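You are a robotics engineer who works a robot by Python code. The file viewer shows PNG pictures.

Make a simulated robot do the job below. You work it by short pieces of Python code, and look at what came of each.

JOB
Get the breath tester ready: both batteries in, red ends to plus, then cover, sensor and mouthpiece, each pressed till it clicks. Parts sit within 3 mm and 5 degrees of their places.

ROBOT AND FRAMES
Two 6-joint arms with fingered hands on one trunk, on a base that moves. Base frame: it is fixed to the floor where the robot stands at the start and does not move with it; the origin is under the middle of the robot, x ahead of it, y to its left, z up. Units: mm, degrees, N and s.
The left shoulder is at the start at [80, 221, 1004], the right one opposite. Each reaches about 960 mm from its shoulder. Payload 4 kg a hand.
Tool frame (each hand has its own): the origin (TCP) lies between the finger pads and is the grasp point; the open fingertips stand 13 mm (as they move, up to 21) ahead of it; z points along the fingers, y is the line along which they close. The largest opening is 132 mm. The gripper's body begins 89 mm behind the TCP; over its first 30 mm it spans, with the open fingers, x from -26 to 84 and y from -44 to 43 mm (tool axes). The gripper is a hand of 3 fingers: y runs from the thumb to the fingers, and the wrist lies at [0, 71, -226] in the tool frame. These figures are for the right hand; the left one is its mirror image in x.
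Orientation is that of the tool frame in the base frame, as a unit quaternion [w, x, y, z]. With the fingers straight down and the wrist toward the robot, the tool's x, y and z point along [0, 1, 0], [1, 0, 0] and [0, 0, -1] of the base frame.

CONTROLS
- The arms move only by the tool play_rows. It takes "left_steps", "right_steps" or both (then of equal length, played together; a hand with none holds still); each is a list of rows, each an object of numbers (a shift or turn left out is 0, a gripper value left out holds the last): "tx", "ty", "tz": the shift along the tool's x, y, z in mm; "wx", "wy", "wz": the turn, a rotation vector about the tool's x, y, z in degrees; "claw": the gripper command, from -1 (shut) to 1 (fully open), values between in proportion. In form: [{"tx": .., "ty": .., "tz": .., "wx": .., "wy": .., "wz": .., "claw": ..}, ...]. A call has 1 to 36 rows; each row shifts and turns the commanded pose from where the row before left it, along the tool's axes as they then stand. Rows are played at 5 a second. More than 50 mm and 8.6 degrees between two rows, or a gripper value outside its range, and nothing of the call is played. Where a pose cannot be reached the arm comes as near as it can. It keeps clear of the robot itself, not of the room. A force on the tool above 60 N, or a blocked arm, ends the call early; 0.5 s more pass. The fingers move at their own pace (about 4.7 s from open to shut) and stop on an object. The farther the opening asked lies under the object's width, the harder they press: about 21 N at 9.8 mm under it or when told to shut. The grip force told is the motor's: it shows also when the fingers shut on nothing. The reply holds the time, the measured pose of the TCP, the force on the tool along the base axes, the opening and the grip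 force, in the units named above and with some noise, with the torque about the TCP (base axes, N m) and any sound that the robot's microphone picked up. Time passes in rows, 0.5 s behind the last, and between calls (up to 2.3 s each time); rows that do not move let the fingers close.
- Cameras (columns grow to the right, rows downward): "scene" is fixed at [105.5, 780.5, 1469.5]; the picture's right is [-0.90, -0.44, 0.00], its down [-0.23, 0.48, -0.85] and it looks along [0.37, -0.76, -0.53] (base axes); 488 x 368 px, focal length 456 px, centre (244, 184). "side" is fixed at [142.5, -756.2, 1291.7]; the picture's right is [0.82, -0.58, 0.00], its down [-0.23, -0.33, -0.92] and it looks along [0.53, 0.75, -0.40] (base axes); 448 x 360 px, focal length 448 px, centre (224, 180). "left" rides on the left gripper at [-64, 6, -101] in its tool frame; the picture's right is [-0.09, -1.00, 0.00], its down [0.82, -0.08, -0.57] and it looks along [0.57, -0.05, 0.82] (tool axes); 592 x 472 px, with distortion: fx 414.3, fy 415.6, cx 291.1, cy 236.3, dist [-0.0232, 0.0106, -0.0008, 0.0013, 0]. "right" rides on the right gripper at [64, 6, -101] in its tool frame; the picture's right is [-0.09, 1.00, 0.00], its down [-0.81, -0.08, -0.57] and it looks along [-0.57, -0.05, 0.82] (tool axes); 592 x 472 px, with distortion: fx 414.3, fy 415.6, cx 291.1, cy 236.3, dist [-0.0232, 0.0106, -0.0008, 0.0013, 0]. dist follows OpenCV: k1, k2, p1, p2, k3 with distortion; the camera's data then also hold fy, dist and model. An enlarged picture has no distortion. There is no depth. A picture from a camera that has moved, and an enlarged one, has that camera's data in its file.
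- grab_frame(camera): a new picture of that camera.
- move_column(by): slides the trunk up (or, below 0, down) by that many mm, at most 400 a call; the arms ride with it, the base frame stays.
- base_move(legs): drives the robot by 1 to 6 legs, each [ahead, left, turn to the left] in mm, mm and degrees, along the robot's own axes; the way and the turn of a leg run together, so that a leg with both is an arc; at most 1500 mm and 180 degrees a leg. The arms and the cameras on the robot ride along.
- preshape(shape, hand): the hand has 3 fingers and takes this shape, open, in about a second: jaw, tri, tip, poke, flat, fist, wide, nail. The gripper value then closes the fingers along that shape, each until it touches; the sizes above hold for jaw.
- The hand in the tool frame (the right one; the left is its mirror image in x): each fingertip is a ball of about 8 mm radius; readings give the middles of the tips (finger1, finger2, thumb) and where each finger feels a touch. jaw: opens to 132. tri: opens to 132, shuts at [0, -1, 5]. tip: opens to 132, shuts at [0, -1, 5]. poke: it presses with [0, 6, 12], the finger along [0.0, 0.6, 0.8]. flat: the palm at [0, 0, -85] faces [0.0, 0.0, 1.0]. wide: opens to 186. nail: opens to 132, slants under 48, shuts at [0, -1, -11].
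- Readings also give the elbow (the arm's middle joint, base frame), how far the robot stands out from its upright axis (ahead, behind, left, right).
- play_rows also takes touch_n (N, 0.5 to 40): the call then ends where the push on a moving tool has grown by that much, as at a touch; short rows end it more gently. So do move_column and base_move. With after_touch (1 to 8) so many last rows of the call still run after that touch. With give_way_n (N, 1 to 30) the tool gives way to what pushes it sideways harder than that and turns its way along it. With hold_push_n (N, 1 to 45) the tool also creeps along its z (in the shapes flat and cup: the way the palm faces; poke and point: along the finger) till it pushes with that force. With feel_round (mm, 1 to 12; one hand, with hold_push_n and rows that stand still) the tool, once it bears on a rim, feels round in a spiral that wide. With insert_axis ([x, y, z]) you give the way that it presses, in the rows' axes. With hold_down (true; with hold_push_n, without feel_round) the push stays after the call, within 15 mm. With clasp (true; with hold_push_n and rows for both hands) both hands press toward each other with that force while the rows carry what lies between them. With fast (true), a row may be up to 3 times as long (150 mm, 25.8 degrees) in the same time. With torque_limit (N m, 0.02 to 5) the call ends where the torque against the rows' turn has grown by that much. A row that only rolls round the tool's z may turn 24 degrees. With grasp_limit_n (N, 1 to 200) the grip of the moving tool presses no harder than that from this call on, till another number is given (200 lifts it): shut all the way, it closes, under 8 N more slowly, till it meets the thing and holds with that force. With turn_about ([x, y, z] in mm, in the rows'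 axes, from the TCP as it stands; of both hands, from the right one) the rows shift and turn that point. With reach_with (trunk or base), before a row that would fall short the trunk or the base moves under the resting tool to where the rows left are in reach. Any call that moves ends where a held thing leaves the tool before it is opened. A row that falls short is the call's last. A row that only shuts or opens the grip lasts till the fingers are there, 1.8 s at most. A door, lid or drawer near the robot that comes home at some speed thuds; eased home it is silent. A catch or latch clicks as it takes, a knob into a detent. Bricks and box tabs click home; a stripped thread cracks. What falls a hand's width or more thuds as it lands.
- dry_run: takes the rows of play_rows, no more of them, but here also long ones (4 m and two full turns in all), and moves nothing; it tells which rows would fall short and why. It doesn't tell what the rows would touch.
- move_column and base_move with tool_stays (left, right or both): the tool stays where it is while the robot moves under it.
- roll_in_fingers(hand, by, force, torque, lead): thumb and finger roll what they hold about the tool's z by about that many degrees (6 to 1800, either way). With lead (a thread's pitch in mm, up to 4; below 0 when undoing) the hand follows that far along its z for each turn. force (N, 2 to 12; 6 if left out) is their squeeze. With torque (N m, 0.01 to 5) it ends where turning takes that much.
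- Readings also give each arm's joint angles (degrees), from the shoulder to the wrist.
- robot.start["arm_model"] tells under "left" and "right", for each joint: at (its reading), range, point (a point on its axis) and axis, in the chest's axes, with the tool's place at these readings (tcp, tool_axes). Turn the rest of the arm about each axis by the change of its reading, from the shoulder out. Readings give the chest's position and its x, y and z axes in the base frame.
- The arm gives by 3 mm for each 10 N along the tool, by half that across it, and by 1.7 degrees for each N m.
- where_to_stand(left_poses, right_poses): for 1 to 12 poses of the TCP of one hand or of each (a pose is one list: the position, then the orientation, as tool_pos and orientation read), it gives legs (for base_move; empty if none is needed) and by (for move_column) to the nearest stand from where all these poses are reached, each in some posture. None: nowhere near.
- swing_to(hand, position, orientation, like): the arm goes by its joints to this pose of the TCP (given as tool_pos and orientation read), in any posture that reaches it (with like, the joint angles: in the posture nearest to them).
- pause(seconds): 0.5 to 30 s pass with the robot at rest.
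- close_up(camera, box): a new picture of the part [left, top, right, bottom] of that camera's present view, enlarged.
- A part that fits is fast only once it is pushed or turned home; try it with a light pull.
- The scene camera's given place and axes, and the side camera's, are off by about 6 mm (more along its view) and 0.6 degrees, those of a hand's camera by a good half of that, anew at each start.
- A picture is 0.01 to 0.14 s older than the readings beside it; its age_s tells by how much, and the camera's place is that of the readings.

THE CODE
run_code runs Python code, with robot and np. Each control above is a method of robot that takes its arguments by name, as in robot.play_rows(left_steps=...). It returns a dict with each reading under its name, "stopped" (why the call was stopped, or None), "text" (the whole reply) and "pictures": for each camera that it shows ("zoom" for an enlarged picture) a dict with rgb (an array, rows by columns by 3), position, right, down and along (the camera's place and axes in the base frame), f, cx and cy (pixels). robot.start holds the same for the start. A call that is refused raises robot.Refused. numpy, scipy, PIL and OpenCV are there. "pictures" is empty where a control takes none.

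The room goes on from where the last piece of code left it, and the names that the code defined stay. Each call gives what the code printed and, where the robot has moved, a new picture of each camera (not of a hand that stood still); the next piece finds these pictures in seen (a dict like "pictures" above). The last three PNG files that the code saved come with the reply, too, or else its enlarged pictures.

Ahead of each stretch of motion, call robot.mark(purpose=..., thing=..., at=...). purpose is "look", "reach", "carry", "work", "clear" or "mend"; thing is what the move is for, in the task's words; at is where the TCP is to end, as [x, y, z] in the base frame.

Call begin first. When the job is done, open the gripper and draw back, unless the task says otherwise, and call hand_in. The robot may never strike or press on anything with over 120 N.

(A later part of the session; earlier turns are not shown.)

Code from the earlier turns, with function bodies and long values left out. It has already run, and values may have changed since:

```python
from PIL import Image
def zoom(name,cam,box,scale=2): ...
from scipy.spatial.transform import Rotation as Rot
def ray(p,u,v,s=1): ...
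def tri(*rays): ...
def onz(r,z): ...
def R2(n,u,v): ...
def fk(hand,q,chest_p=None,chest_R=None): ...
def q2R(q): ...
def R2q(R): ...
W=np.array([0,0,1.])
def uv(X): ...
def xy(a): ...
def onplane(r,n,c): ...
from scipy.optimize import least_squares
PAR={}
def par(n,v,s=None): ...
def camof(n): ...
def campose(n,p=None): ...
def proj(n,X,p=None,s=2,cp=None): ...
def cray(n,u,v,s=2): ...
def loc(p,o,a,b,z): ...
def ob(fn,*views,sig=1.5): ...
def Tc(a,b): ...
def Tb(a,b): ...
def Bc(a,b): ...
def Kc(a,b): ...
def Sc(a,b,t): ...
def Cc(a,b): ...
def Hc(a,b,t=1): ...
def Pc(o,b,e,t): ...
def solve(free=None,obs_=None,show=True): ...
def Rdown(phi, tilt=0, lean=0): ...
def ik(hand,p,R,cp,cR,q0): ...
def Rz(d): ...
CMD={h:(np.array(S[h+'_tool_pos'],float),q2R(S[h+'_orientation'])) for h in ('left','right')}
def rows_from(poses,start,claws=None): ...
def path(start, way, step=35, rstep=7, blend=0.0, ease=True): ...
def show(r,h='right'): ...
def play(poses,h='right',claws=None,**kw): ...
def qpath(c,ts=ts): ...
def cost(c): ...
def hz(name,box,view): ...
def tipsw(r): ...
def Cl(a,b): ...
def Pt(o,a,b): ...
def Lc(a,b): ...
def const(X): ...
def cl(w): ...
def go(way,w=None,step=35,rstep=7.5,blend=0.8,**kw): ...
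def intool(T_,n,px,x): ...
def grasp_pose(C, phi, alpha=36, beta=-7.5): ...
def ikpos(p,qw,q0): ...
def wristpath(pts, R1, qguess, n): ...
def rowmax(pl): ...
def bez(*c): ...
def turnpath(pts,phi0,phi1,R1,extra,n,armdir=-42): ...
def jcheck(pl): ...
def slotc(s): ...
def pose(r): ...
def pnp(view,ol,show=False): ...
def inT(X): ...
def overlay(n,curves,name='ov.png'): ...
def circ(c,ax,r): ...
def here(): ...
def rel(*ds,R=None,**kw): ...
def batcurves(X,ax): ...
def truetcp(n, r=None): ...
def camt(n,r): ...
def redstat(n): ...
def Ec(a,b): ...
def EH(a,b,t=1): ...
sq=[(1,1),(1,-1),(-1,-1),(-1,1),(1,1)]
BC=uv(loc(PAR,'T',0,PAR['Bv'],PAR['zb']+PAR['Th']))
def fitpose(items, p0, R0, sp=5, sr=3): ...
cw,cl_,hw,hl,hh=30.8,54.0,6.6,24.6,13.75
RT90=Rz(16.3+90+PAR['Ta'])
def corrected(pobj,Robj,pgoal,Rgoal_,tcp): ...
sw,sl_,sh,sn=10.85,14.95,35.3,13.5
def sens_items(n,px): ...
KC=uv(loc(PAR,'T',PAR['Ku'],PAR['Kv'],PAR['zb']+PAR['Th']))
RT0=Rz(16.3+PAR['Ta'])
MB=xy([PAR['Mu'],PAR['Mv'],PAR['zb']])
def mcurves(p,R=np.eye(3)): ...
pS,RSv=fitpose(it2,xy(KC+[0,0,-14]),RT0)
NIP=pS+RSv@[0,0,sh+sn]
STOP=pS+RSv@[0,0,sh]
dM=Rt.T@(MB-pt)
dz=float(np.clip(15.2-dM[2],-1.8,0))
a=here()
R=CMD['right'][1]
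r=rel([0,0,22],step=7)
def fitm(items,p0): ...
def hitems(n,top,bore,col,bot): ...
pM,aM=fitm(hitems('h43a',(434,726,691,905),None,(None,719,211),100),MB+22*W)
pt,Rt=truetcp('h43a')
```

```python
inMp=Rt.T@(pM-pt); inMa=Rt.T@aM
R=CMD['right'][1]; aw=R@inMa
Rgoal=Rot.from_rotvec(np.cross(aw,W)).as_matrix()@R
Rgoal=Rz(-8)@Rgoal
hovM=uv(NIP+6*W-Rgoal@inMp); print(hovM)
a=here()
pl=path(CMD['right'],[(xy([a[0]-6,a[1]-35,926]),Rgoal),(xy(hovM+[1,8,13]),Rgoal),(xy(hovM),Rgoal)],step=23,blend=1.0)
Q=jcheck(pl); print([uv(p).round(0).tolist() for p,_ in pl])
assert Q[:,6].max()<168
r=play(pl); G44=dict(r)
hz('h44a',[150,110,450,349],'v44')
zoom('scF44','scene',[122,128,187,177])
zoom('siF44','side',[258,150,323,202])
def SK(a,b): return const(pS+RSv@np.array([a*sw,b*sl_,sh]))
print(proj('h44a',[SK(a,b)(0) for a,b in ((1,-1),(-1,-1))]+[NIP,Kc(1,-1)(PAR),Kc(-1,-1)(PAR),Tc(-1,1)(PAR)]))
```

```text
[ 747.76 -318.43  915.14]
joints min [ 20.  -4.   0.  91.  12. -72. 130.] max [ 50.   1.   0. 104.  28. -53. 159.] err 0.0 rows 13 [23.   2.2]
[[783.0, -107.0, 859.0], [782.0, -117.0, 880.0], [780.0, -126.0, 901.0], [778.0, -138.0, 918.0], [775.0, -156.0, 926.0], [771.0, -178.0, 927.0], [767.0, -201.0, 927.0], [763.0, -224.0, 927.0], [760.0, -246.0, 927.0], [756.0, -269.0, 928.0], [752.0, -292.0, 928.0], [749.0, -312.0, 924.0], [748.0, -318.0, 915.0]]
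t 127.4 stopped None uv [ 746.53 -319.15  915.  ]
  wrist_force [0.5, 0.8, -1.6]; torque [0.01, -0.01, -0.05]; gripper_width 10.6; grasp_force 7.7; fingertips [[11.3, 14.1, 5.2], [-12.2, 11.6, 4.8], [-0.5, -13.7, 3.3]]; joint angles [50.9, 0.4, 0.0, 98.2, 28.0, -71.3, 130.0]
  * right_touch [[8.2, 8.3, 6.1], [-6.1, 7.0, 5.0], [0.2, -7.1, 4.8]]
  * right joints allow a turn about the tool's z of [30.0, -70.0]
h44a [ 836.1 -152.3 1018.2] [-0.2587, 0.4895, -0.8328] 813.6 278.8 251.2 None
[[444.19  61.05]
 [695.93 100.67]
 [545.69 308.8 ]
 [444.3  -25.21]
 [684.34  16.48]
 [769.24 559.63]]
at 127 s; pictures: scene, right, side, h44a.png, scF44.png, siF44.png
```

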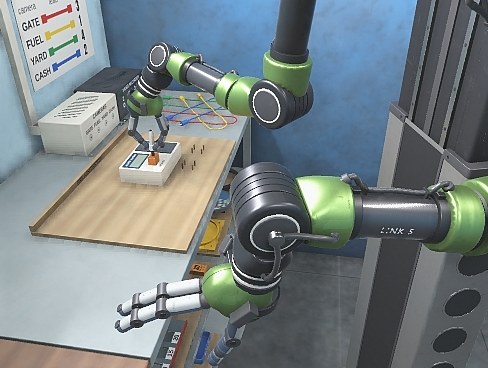

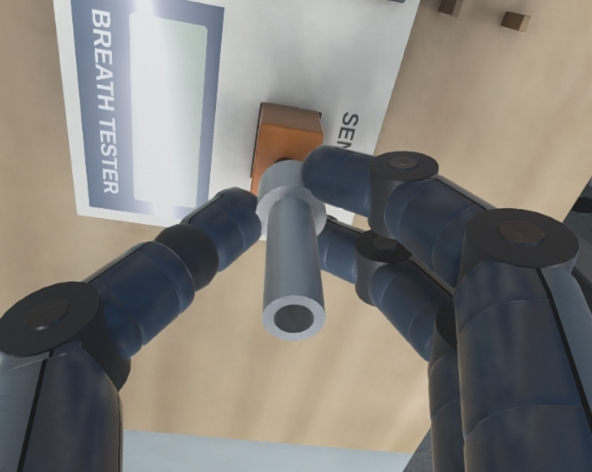

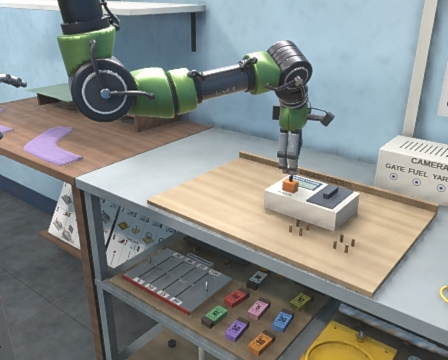

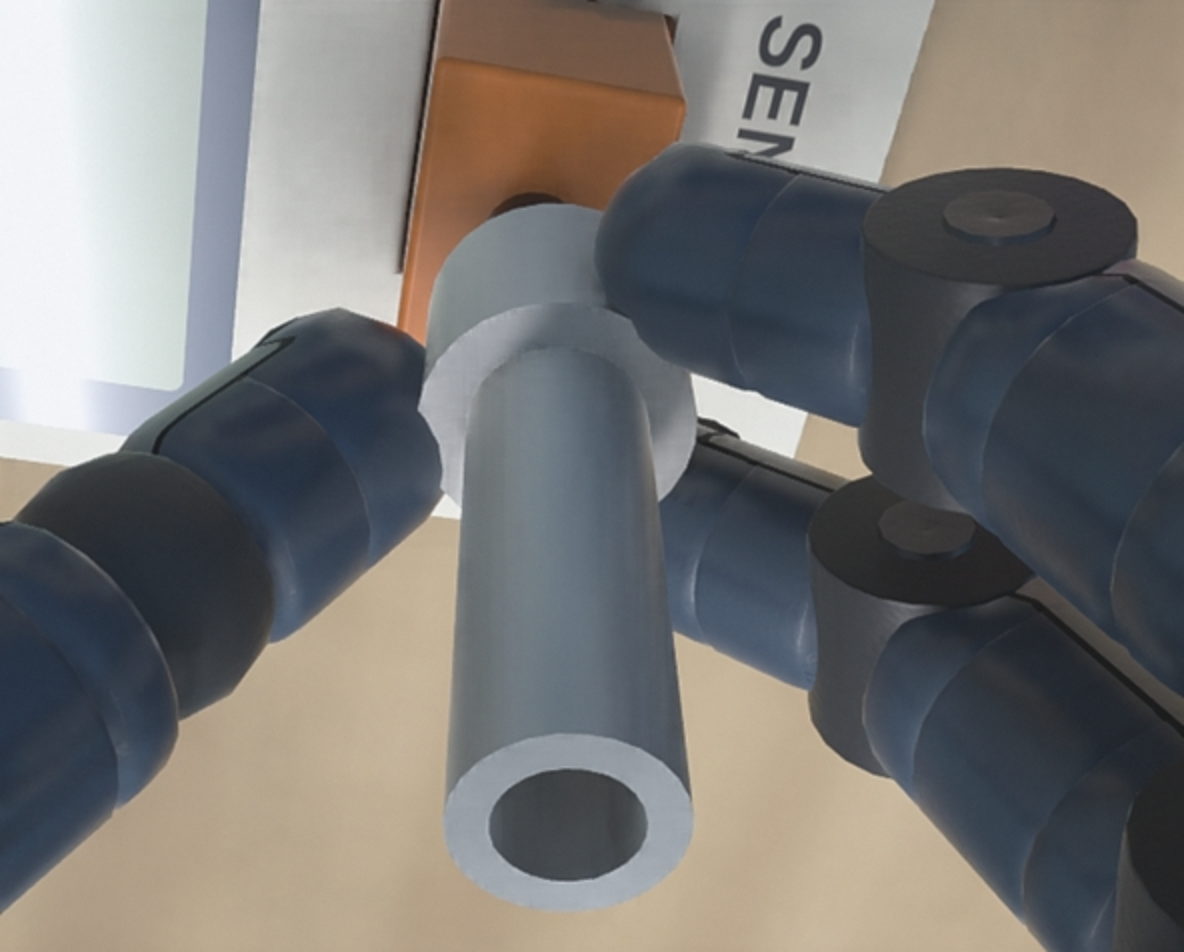

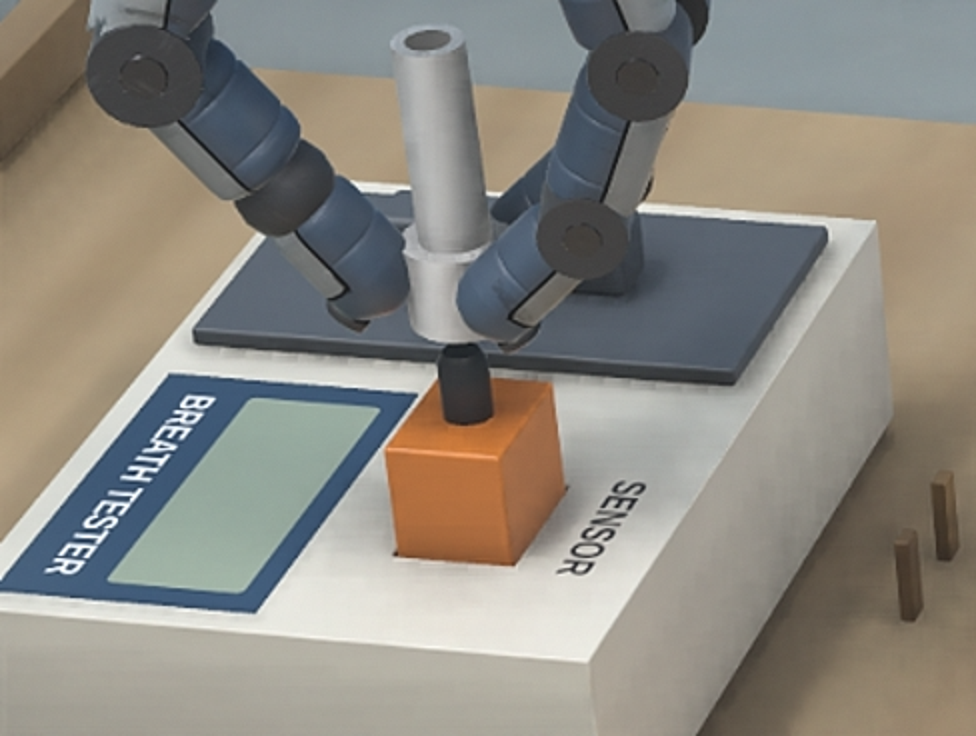

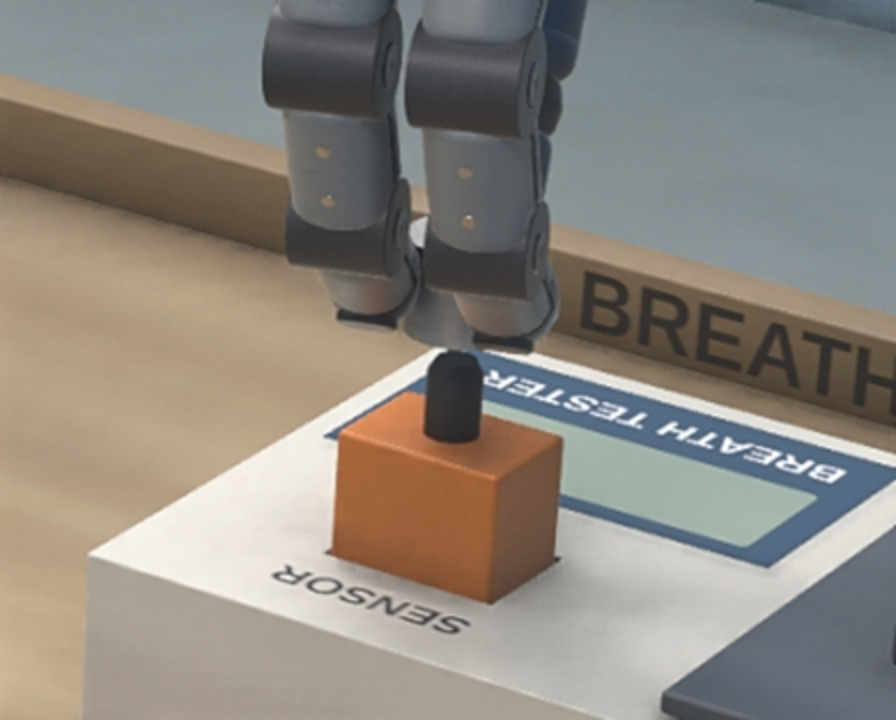

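```python
pnp('v44',[(SK(1,-1),'h44a',437,57),(SK(-1,-1),'h44a',688,98),(Kc(-1,-1),'h44a',679,15),(Kc(1,1),'h44a',393,273)])
I1=hitems('h44a',(444,693,733,912),None,(None,696,303),203)
I2=[('scF44',54.8,6.47,k,v,1.2) for k,v in zip('lrt',(389,466,24))]+[('scF44',0,9.95,'b',344,1.2),('scF44',0,9.95,'l',408,1.5),('siF44',0,9.95,'b',350,1.5),('siF44',0,9.95,'l',402,1.5)]
for I in (I1,I1+I2):
    pM,aM=fitm(I,NIP+6*W); print(uv(pM-NIP),np.degrees(uv(aM)[:2]))
print(proj('scF44',NIP),proj('siF44',NIP))
pt,Rt=truetcp('h44a'); print(uv(pt)-here())
Rm=np.eye(3); Rm[:,2]=aM
cv=mcurves(pM,Rm)+[circ(NIP,W,3.1),circ(STOP,W,4.5)]
overlay('scF44',cv,'ov1.png'); overlay('siF44',cv,'ov2.png')
```

```text
rms 0.7385364260823123
v44_t0=0.38±0.46; v44_t1=0.26±0.48; v44_t2=0.96±0.67; v44_r0=0.11±0.16; v44_r1=0.13±0.17; v44_r2=-0.08±0.17
res [-0.3  0.3  0.4 -0.4 -0.  -0.5  0.5] sd [0.237, 0.189, 0.43, 0.004, 0.006]
[-0.99 -1.43  4.76] [0.32 1.53]
res [-1.5  0.9 -0.2  1.1 -0.7 -0.8  1.   1.6 -0.2  0.4 -0.5  0.7  1.6  0.5] sd [0.146, 0.129, 0.111, 0.003, 0.003]
[-0.69 -1.64  5.64] [0.21 0.92]
[[461.97 348.83]] [[456.07 357.19]]
[-1.51 -1.11 -0.94]
at 127 s; pictures: ov1.png, ov2.png
```

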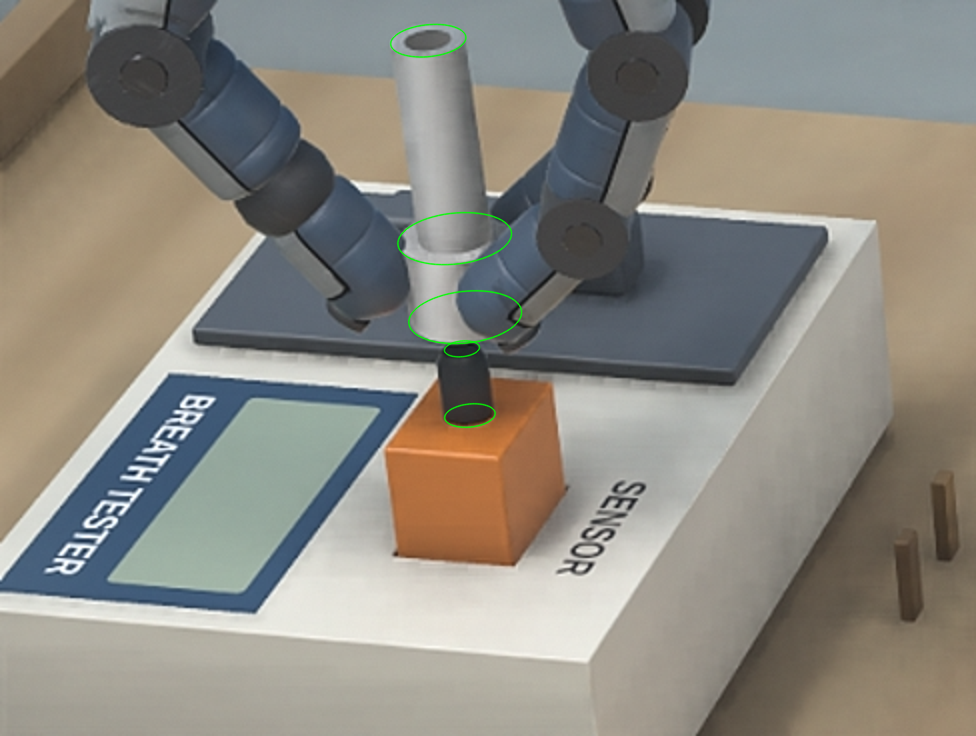

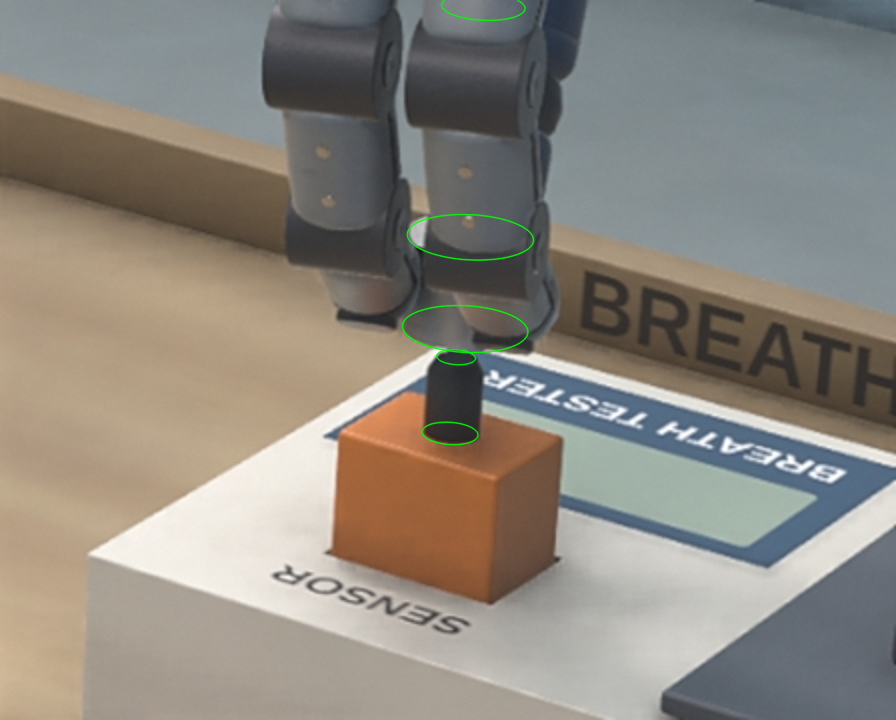

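```python
keepR=CMD['right'][1]; keepa=here()+[0.4,1.3,0]
r=rel([0.4,1.3,-2],[0.4,1.3,-12],step=1.7,blend=0.2,touch_n=2.5)
hz('h45a',[150,110,450,349],'v45')
zoom('scF45','scene',[122,128,187,177])
zoom('siF45','side',[258,150,323,202])
```

```text
t 129.9 stopped None uv [ 748.59 -317.46  903.7 ]
  wrist_force [-0.3, 0.1, 2.9]; torque [0.01, -0.01, 0.02]; gripper_width 10.6; grasp_force 10.2; fingertips [[11.3, 14.1, 5.2], [-12.2, 11.6, 4.8], [-0.5, -13.7, 3.3]]; joint angles [50.6, 0.4, 0.0, 96.3, 28.0, -69.5, 129.3]
  * right_touch [[8.1, 9.3, 4.7], [-6.1, 7.5, 4.8], [-0.6, -6.7, 4.4]]
  * right joints allow a turn about the tool's z of [30.0, -80.0]
h45a [ 836.3 -150.  1007.2] [-0.259, 0.4881, -0.8335] 813.6 278.8 251.2 None
at 130 s; pictures: scene, right, side, h45a.png, scF45.png, siF45.png
```

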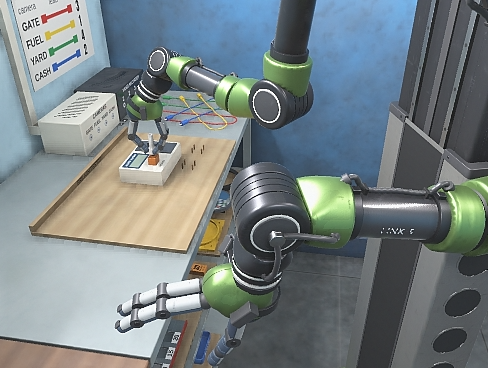

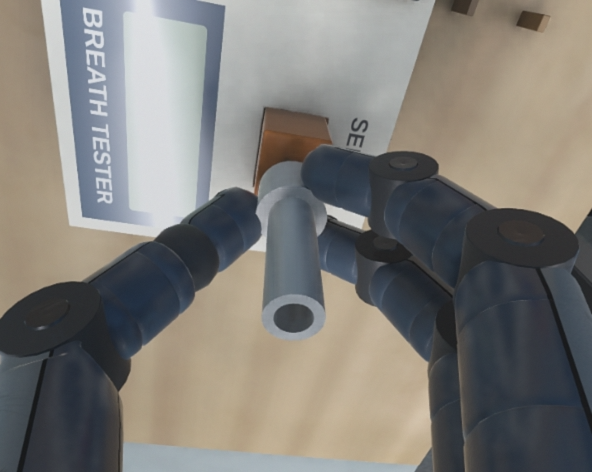

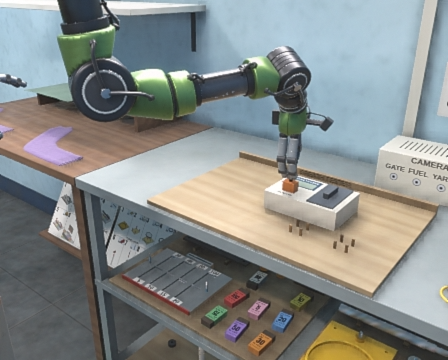

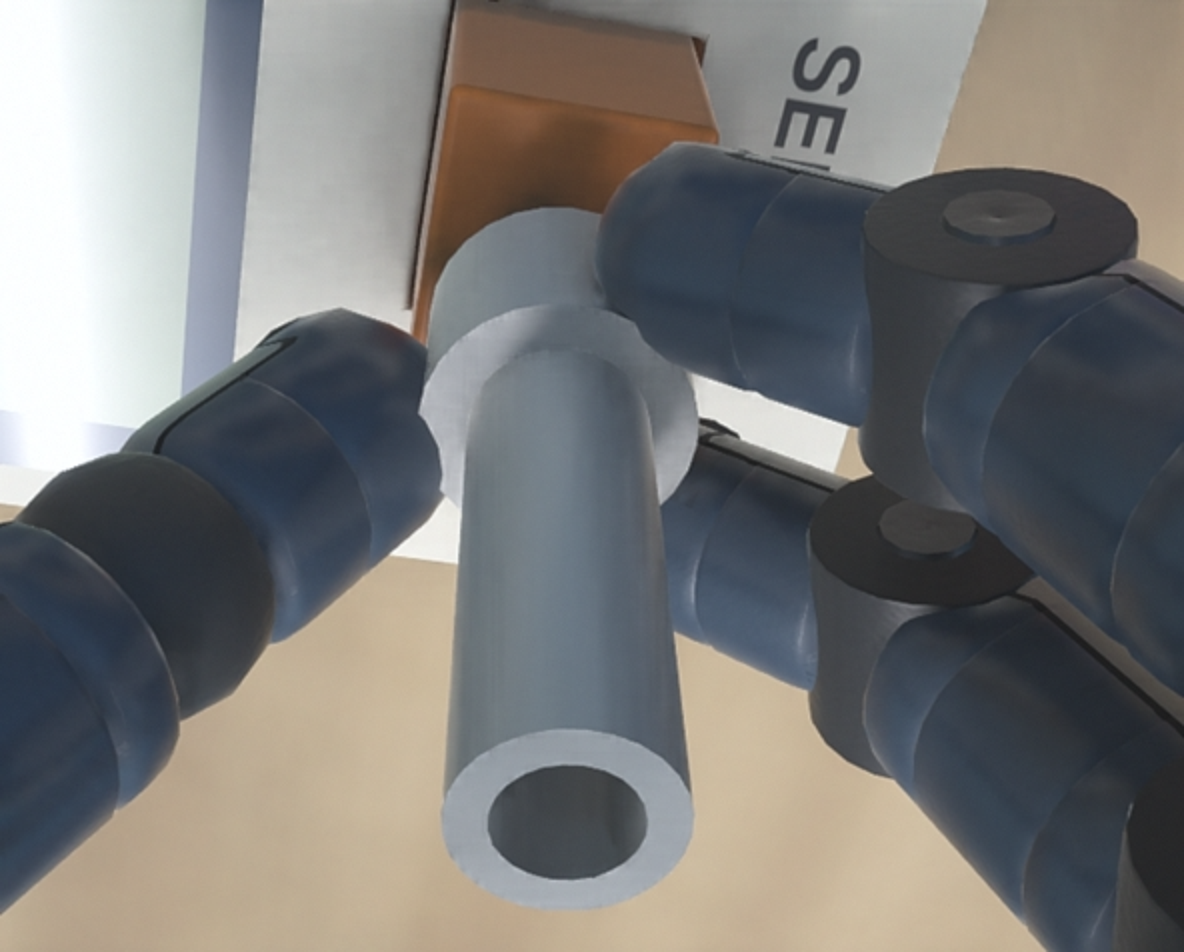

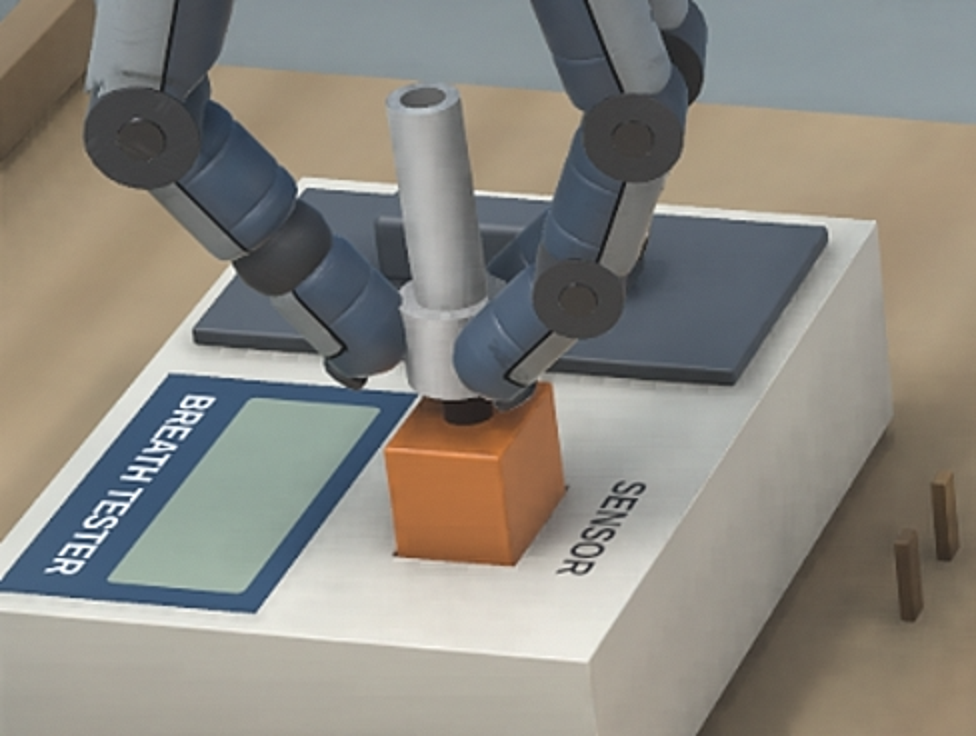

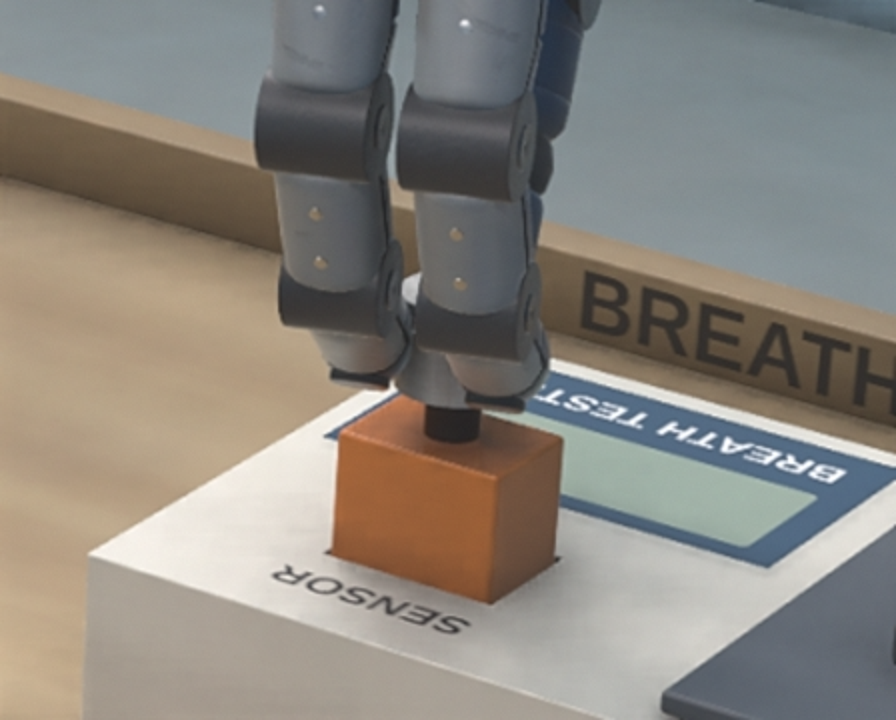

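```python
robot.mark(purpose='work',thing='mouthpiece',at=list(map(float,STOP+[0,0,15])))
r=rel([-0.6,0,-14.5],step=1.5,touch_n=20,grasp_limit_n=18)
hz('h46a',[150,110,450,349],'v46')
zoom('scF46','scene',[122,128,187,177])
zoom('siF46','side',[258,150,323,202])
```

```text
t 132.3 stopped None uv [ 747.52 -316.84  895.4 ]
  wrist_force [-0.1, -2.2, 10.7]; torque [0.0, 0.06, 0.0]; gripper_width 11.3; grasp_force 18.4; fingertips [[12.1, 12.6, 4.2], [-12.0, 9.5, 4.8], [0.1, -13.2, 2.7]]; joint angles [50.5, 0.5, 0.0, 94.5, 28.3, -67.8, 128.4]
  * right_touch [[7.8, 8.3, 4.0], [-10.7, 7.5, 8.3], [-0.5, -6.4, 2.7]]
  * right joints allow a turn about the tool's z of [30.0, -80.0]
  * heard snap
h46a [ 835.3 -149.   998.4] [-0.2559, 0.4865, -0.8354] 813.6 278.8 251.2 None
at 132 s; pictures: scene, right, side, h46a.png, scF46.png, siF46.png
```

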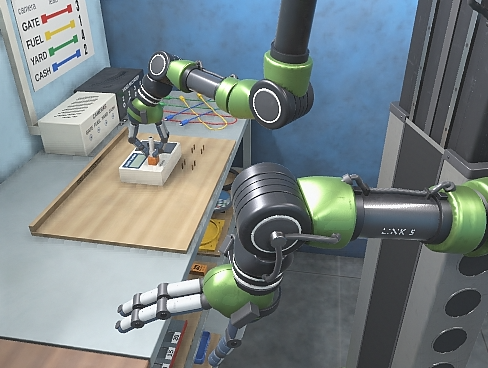

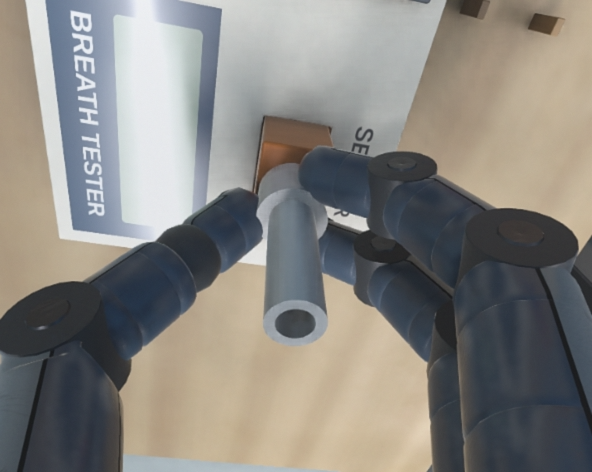

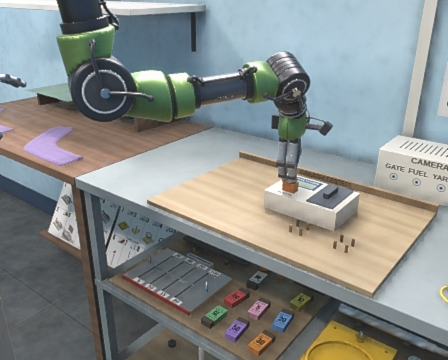

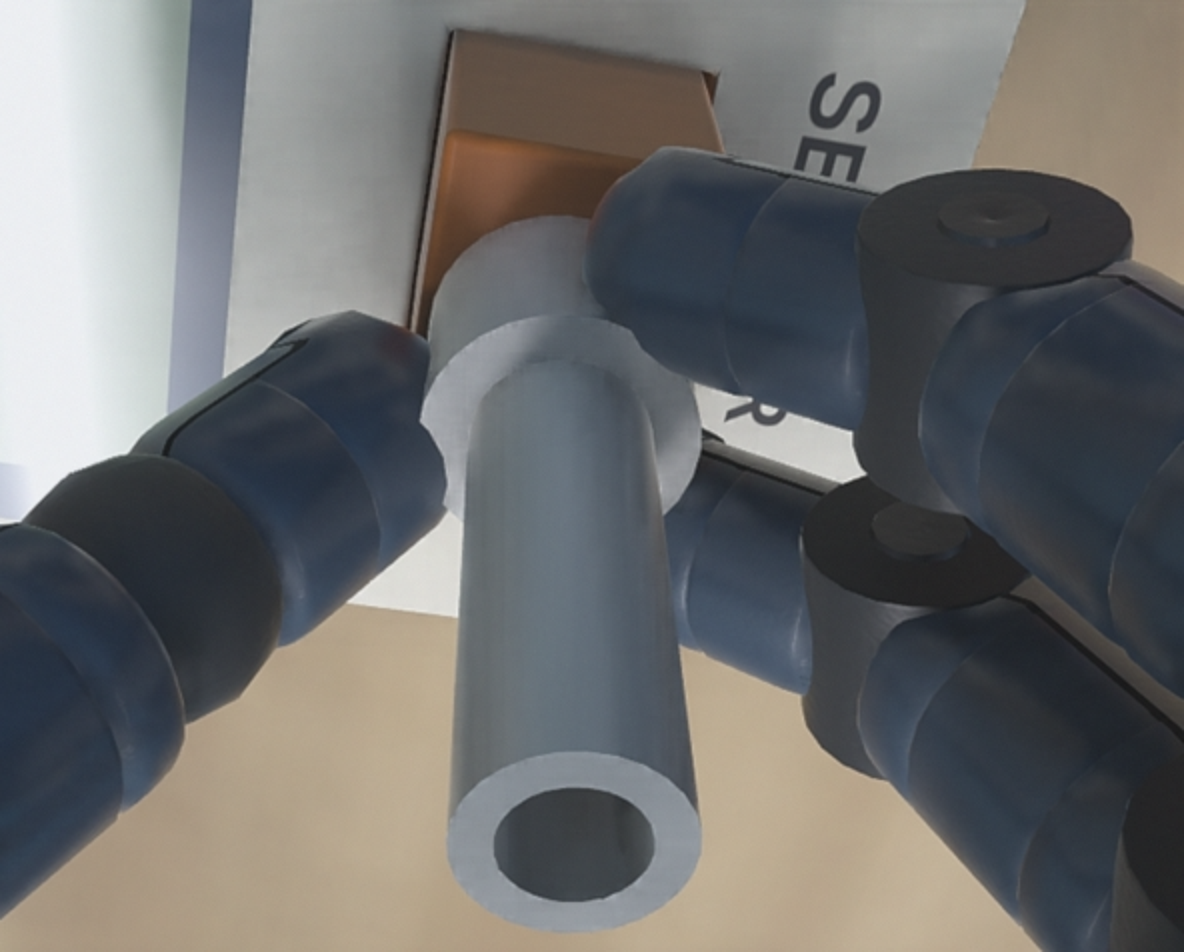

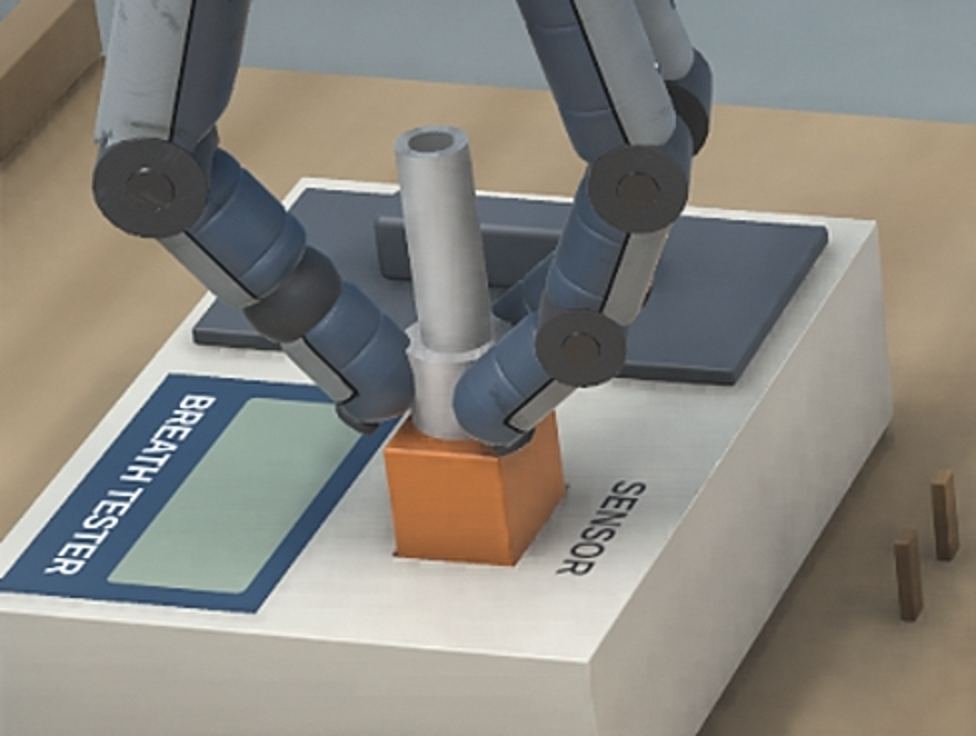

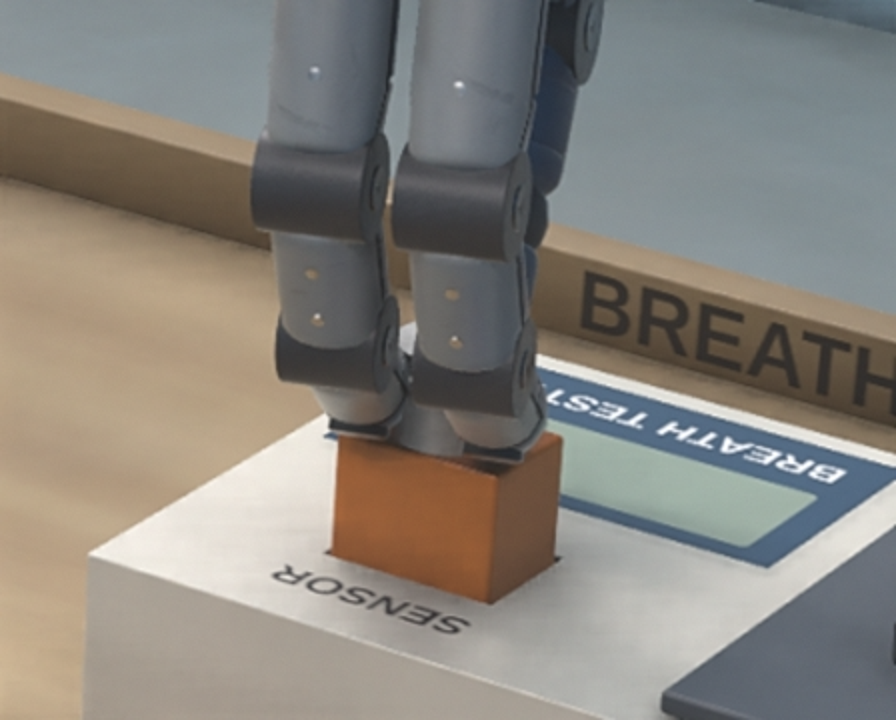

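```python
a=here(); R=CMD['right'][1]; print(a)
pl=[(xy(a+[0,0,z]),R) for z in (3,6,8.3,8.3,8.3)]
r=play(pl)
zoom('scF47','scene',[122,128,187,177])
```

```text
[ 747.56 -317.13  888.64]
t 133.4 stopped None uv [ 747.27 -318.75  895.9 ]
  wrist_force [1.7, -2.9, -1.0]; torque [0.01, 0.0, 0.02]; gripper_width 10.9; grasp_force 18.0; fingertips [[12.1, 12.6, 4.2], [-12.0, 9.5, 4.8], [0.1, -13.2, 2.7]]; joint angles [50.5, 0.3, 0.0, 95.2, 28.2, -68.3, 128.7]
  * left_mean force [0.22, -0.41, -0.03]
  * right_mean force [1.46, -2.34, -0.54]
  * right_touch [[7.6, 9.4, 3.9], [-6.6, 5.3, 5.8], [-1.2, -6.7, 3.6]]
  * right joints allow a turn about the tool's z of [30.0, -80.0]
at 133 s; pictures: scene, side, scF47.png
```

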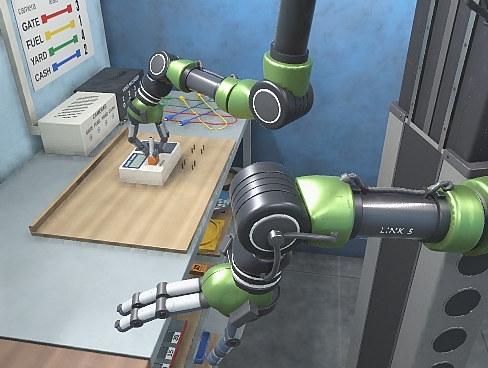

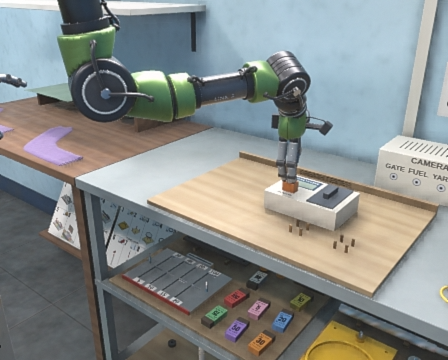

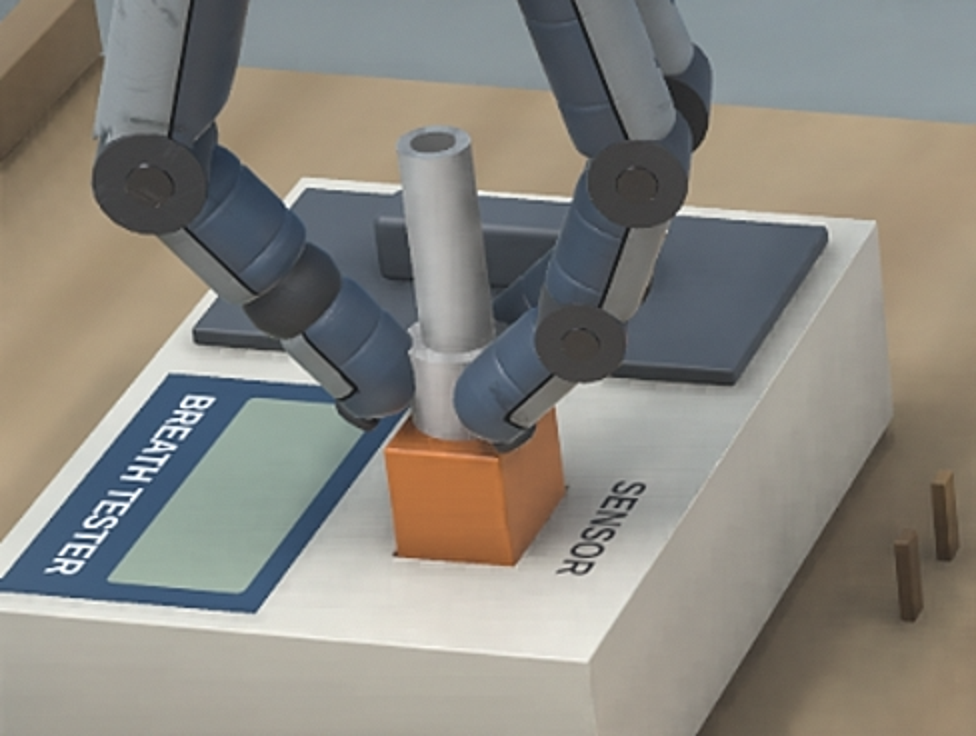

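```python
a=here(); R=CMD['right'][1]
r=play([(xy(a+[0,-0.5,1.4]),R)]*3)
zoom('scF48','scene',[122,128,187,177])
if r['right_mean force'][2]<-1.3 and r['right_tool_pos'][2]<898.2:
    a=here(); end=a+[-95,-15,115]
    robot.mark(purpose='clear',thing='mouthpiece',at=list(map(float,xy(end))))
    r=play([CMD['right']],claws=[cl(38)])
    pl=path(CMD['right'],[(xy(a+[0,0,82]),R),(xy(end),R)],step=20,blend=0.9); jcheck(pl)
    r=play(pl,claws=[cl(100)]*len(pl))
    zoom('scF49','scene',[115,125,195,185])
    zoom('siF49','side',[258,148,362,232])
```

```text
t 134.1 stopped None uv [ 747.12 -318.91  896.3 ]
  wrist_force [0.7, 0.3, -3.3]; torque [0.04, -0.01, 0.0]; gripper_width 10.8; grasp_force 17.8; fingertips [[12.1, 12.6, 4.2], [-12.0, 9.5, 4.8], [0.1, -13.2, 2.7]]; joint angles [50.6, 0.3, 0.0, 95.2, 28.3, -68.5, 128.7]
  * left_mean force [0.07, 0.32, 0.15]
  * right_mean force [1.38, -0.79, -3.85]
  * right_touch [[7.9, 8.8, 4.3], [-6.8, 6.0, 4.8], [-1.5, -7.2, 3.1]]
  * right joints allow a turn about the tool's z of [30.0, -80.0]
t 136.2 stopped None uv [ 747.08 -316.92  896.  ]
  wrist_force [-0.5, -0.2, 0.5]; torque [-0.01, 0.0, -0.03]; gripper_width 38.9; grasp_force 0.1; fingertips [[12.2, 27.2, 5.0], [-12.0, 26.6, 5.1], [0.4, -27.7, 3.6]]; joint angles [50.6, 0.3, 0.0, 95.2, 28.3, -68.4, 128.7]
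  * left_mean force [-0.01, -0.14, 0.04]
  * right_mean force [0.33, -0.04, -0.45]
  * right joints allow a turn about the tool's z of [30.0, -80.0]
joints min [ 50.  -7.   0.  97.  27. -91. 129.] max [ 62.   1.   0. 122.  31. -70. 135.] err 0.0 rows 11 [18.5  0. ]
t 139.0 stopped None uv [ 652.28 -333.27 1011.9 ]
  wrist_force [0.1, 0.3, -0.7]; torque [0.01, -0.03, 0.03]; gripper_width 100.5; grasp_force 0.1; fingertips [[12.2, 58.4, 5.5], [-12.6, 58.4, 5.9], [0.3, -59.1, 4.4]]; joint angles [62.0, -7.0, 0.0, 122.5, 31.4, -91.3, 129.0]
  * right joints allow a turn about the tool's z of [40.0, -40.0]
at 139 s; pictures: scene, right, side, scF48.png, scF49.png, siF49.png
```

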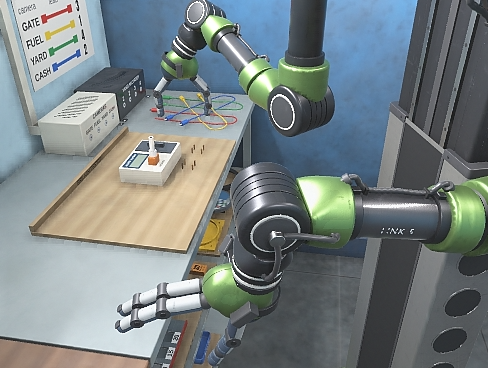

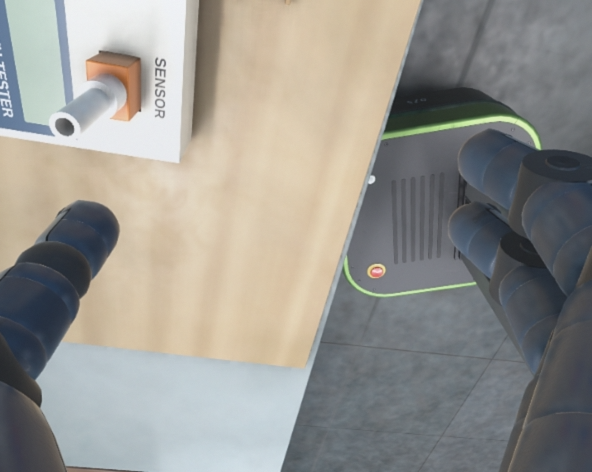

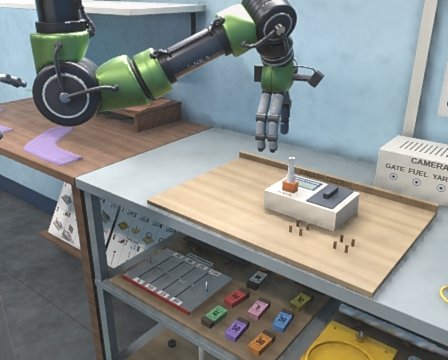

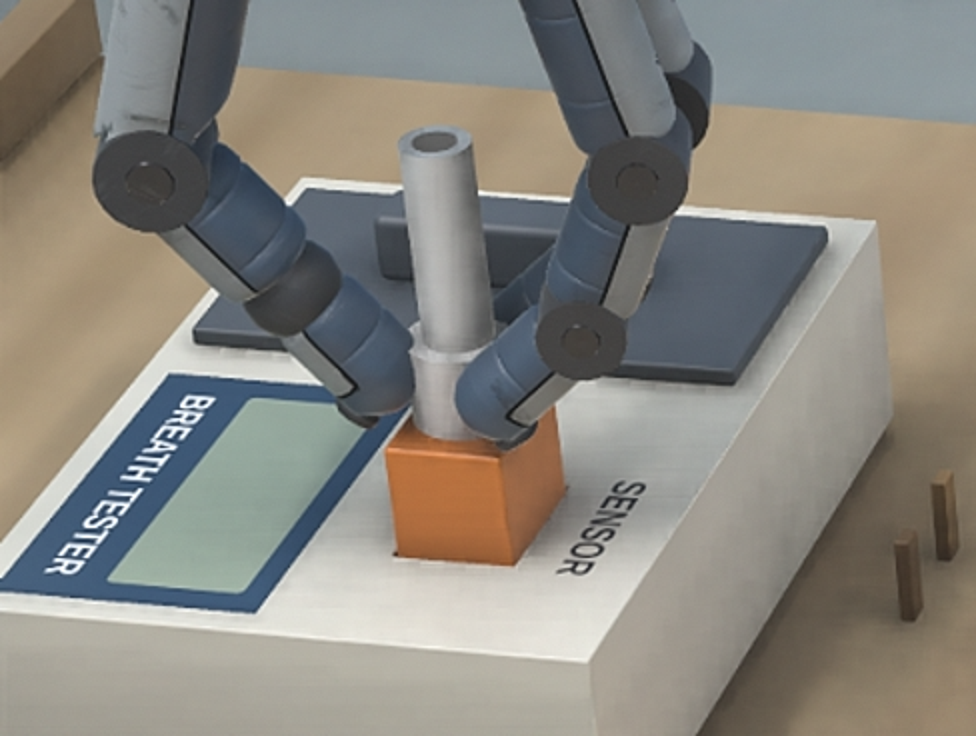

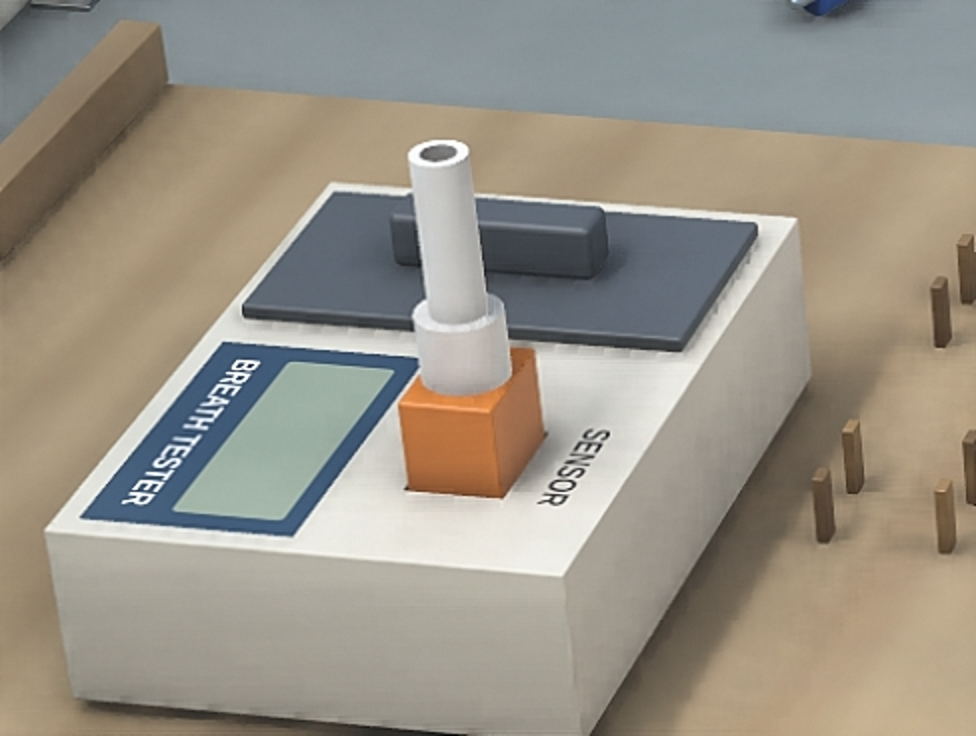

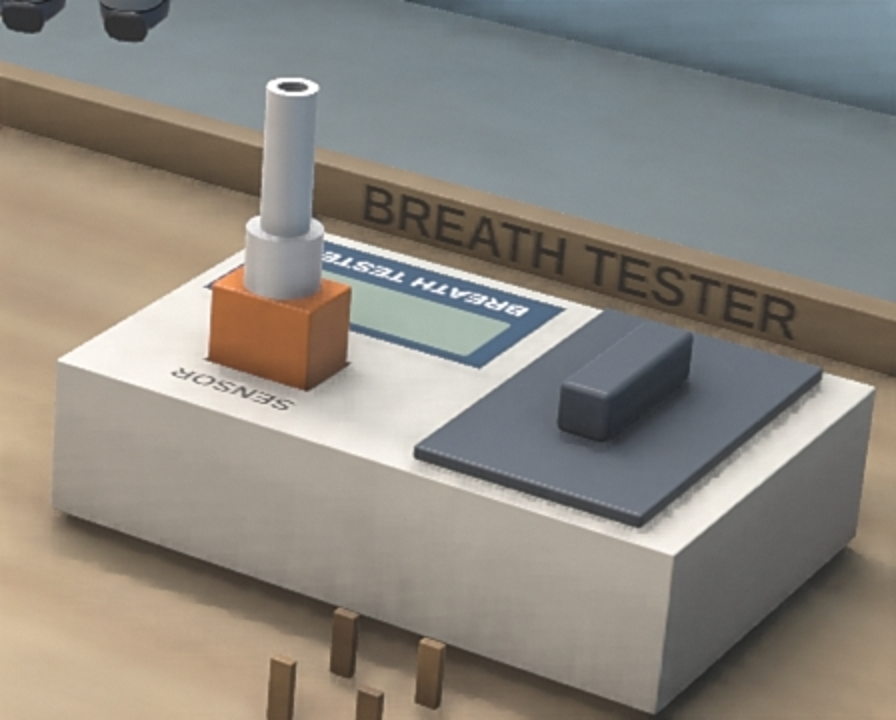

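```python
X,e=tri(cray('scF49',439,153),cray('siF49',293,87)); X2,e2=tri(cray('scF49',458,314),cray('siF49',285,229))
print('mouthpiece top off',uv(X-STOP)-[0,0,54.8],e,'collar off',uv(X2-STOP)-[0,0,15.85],'lean',np.degrees(np.arccos((X-X2)[2]/np.linalg.norm(X-X2))))
cv=[np.array([xy(BC+[0,0,3.6])+RT90@[a*cw,b*cl_,0] for a,b in sq]),np.array([xy(KC+[0,0,-14])+RT0@[a*sw,b*sl_,sh] for a,b in sq]),np.array([Tc(a,b)(PAR) for a,b in sq])]+mcurves(xy(KC+[0,0,21.3]))
overlay('scF49',cv,'ov1.png'); overlay('siF49',cv,'ov2.png')
Image.fromarray(np.hstack([robot.start['pictures']['side']['rgb'],seen['side']['rgb']])).resize((1792,720),Image.BICUBIC).save('cmp.png')
```

```text
mouthpiece top off [-0.11  0.77  0.5 ] [0.0, 0.0] collar off [ 0.23  0.43 -0.05] lean 0.704543725244775
at 139 s; pictures: ov1.png, ov2.png, cmp.png
```

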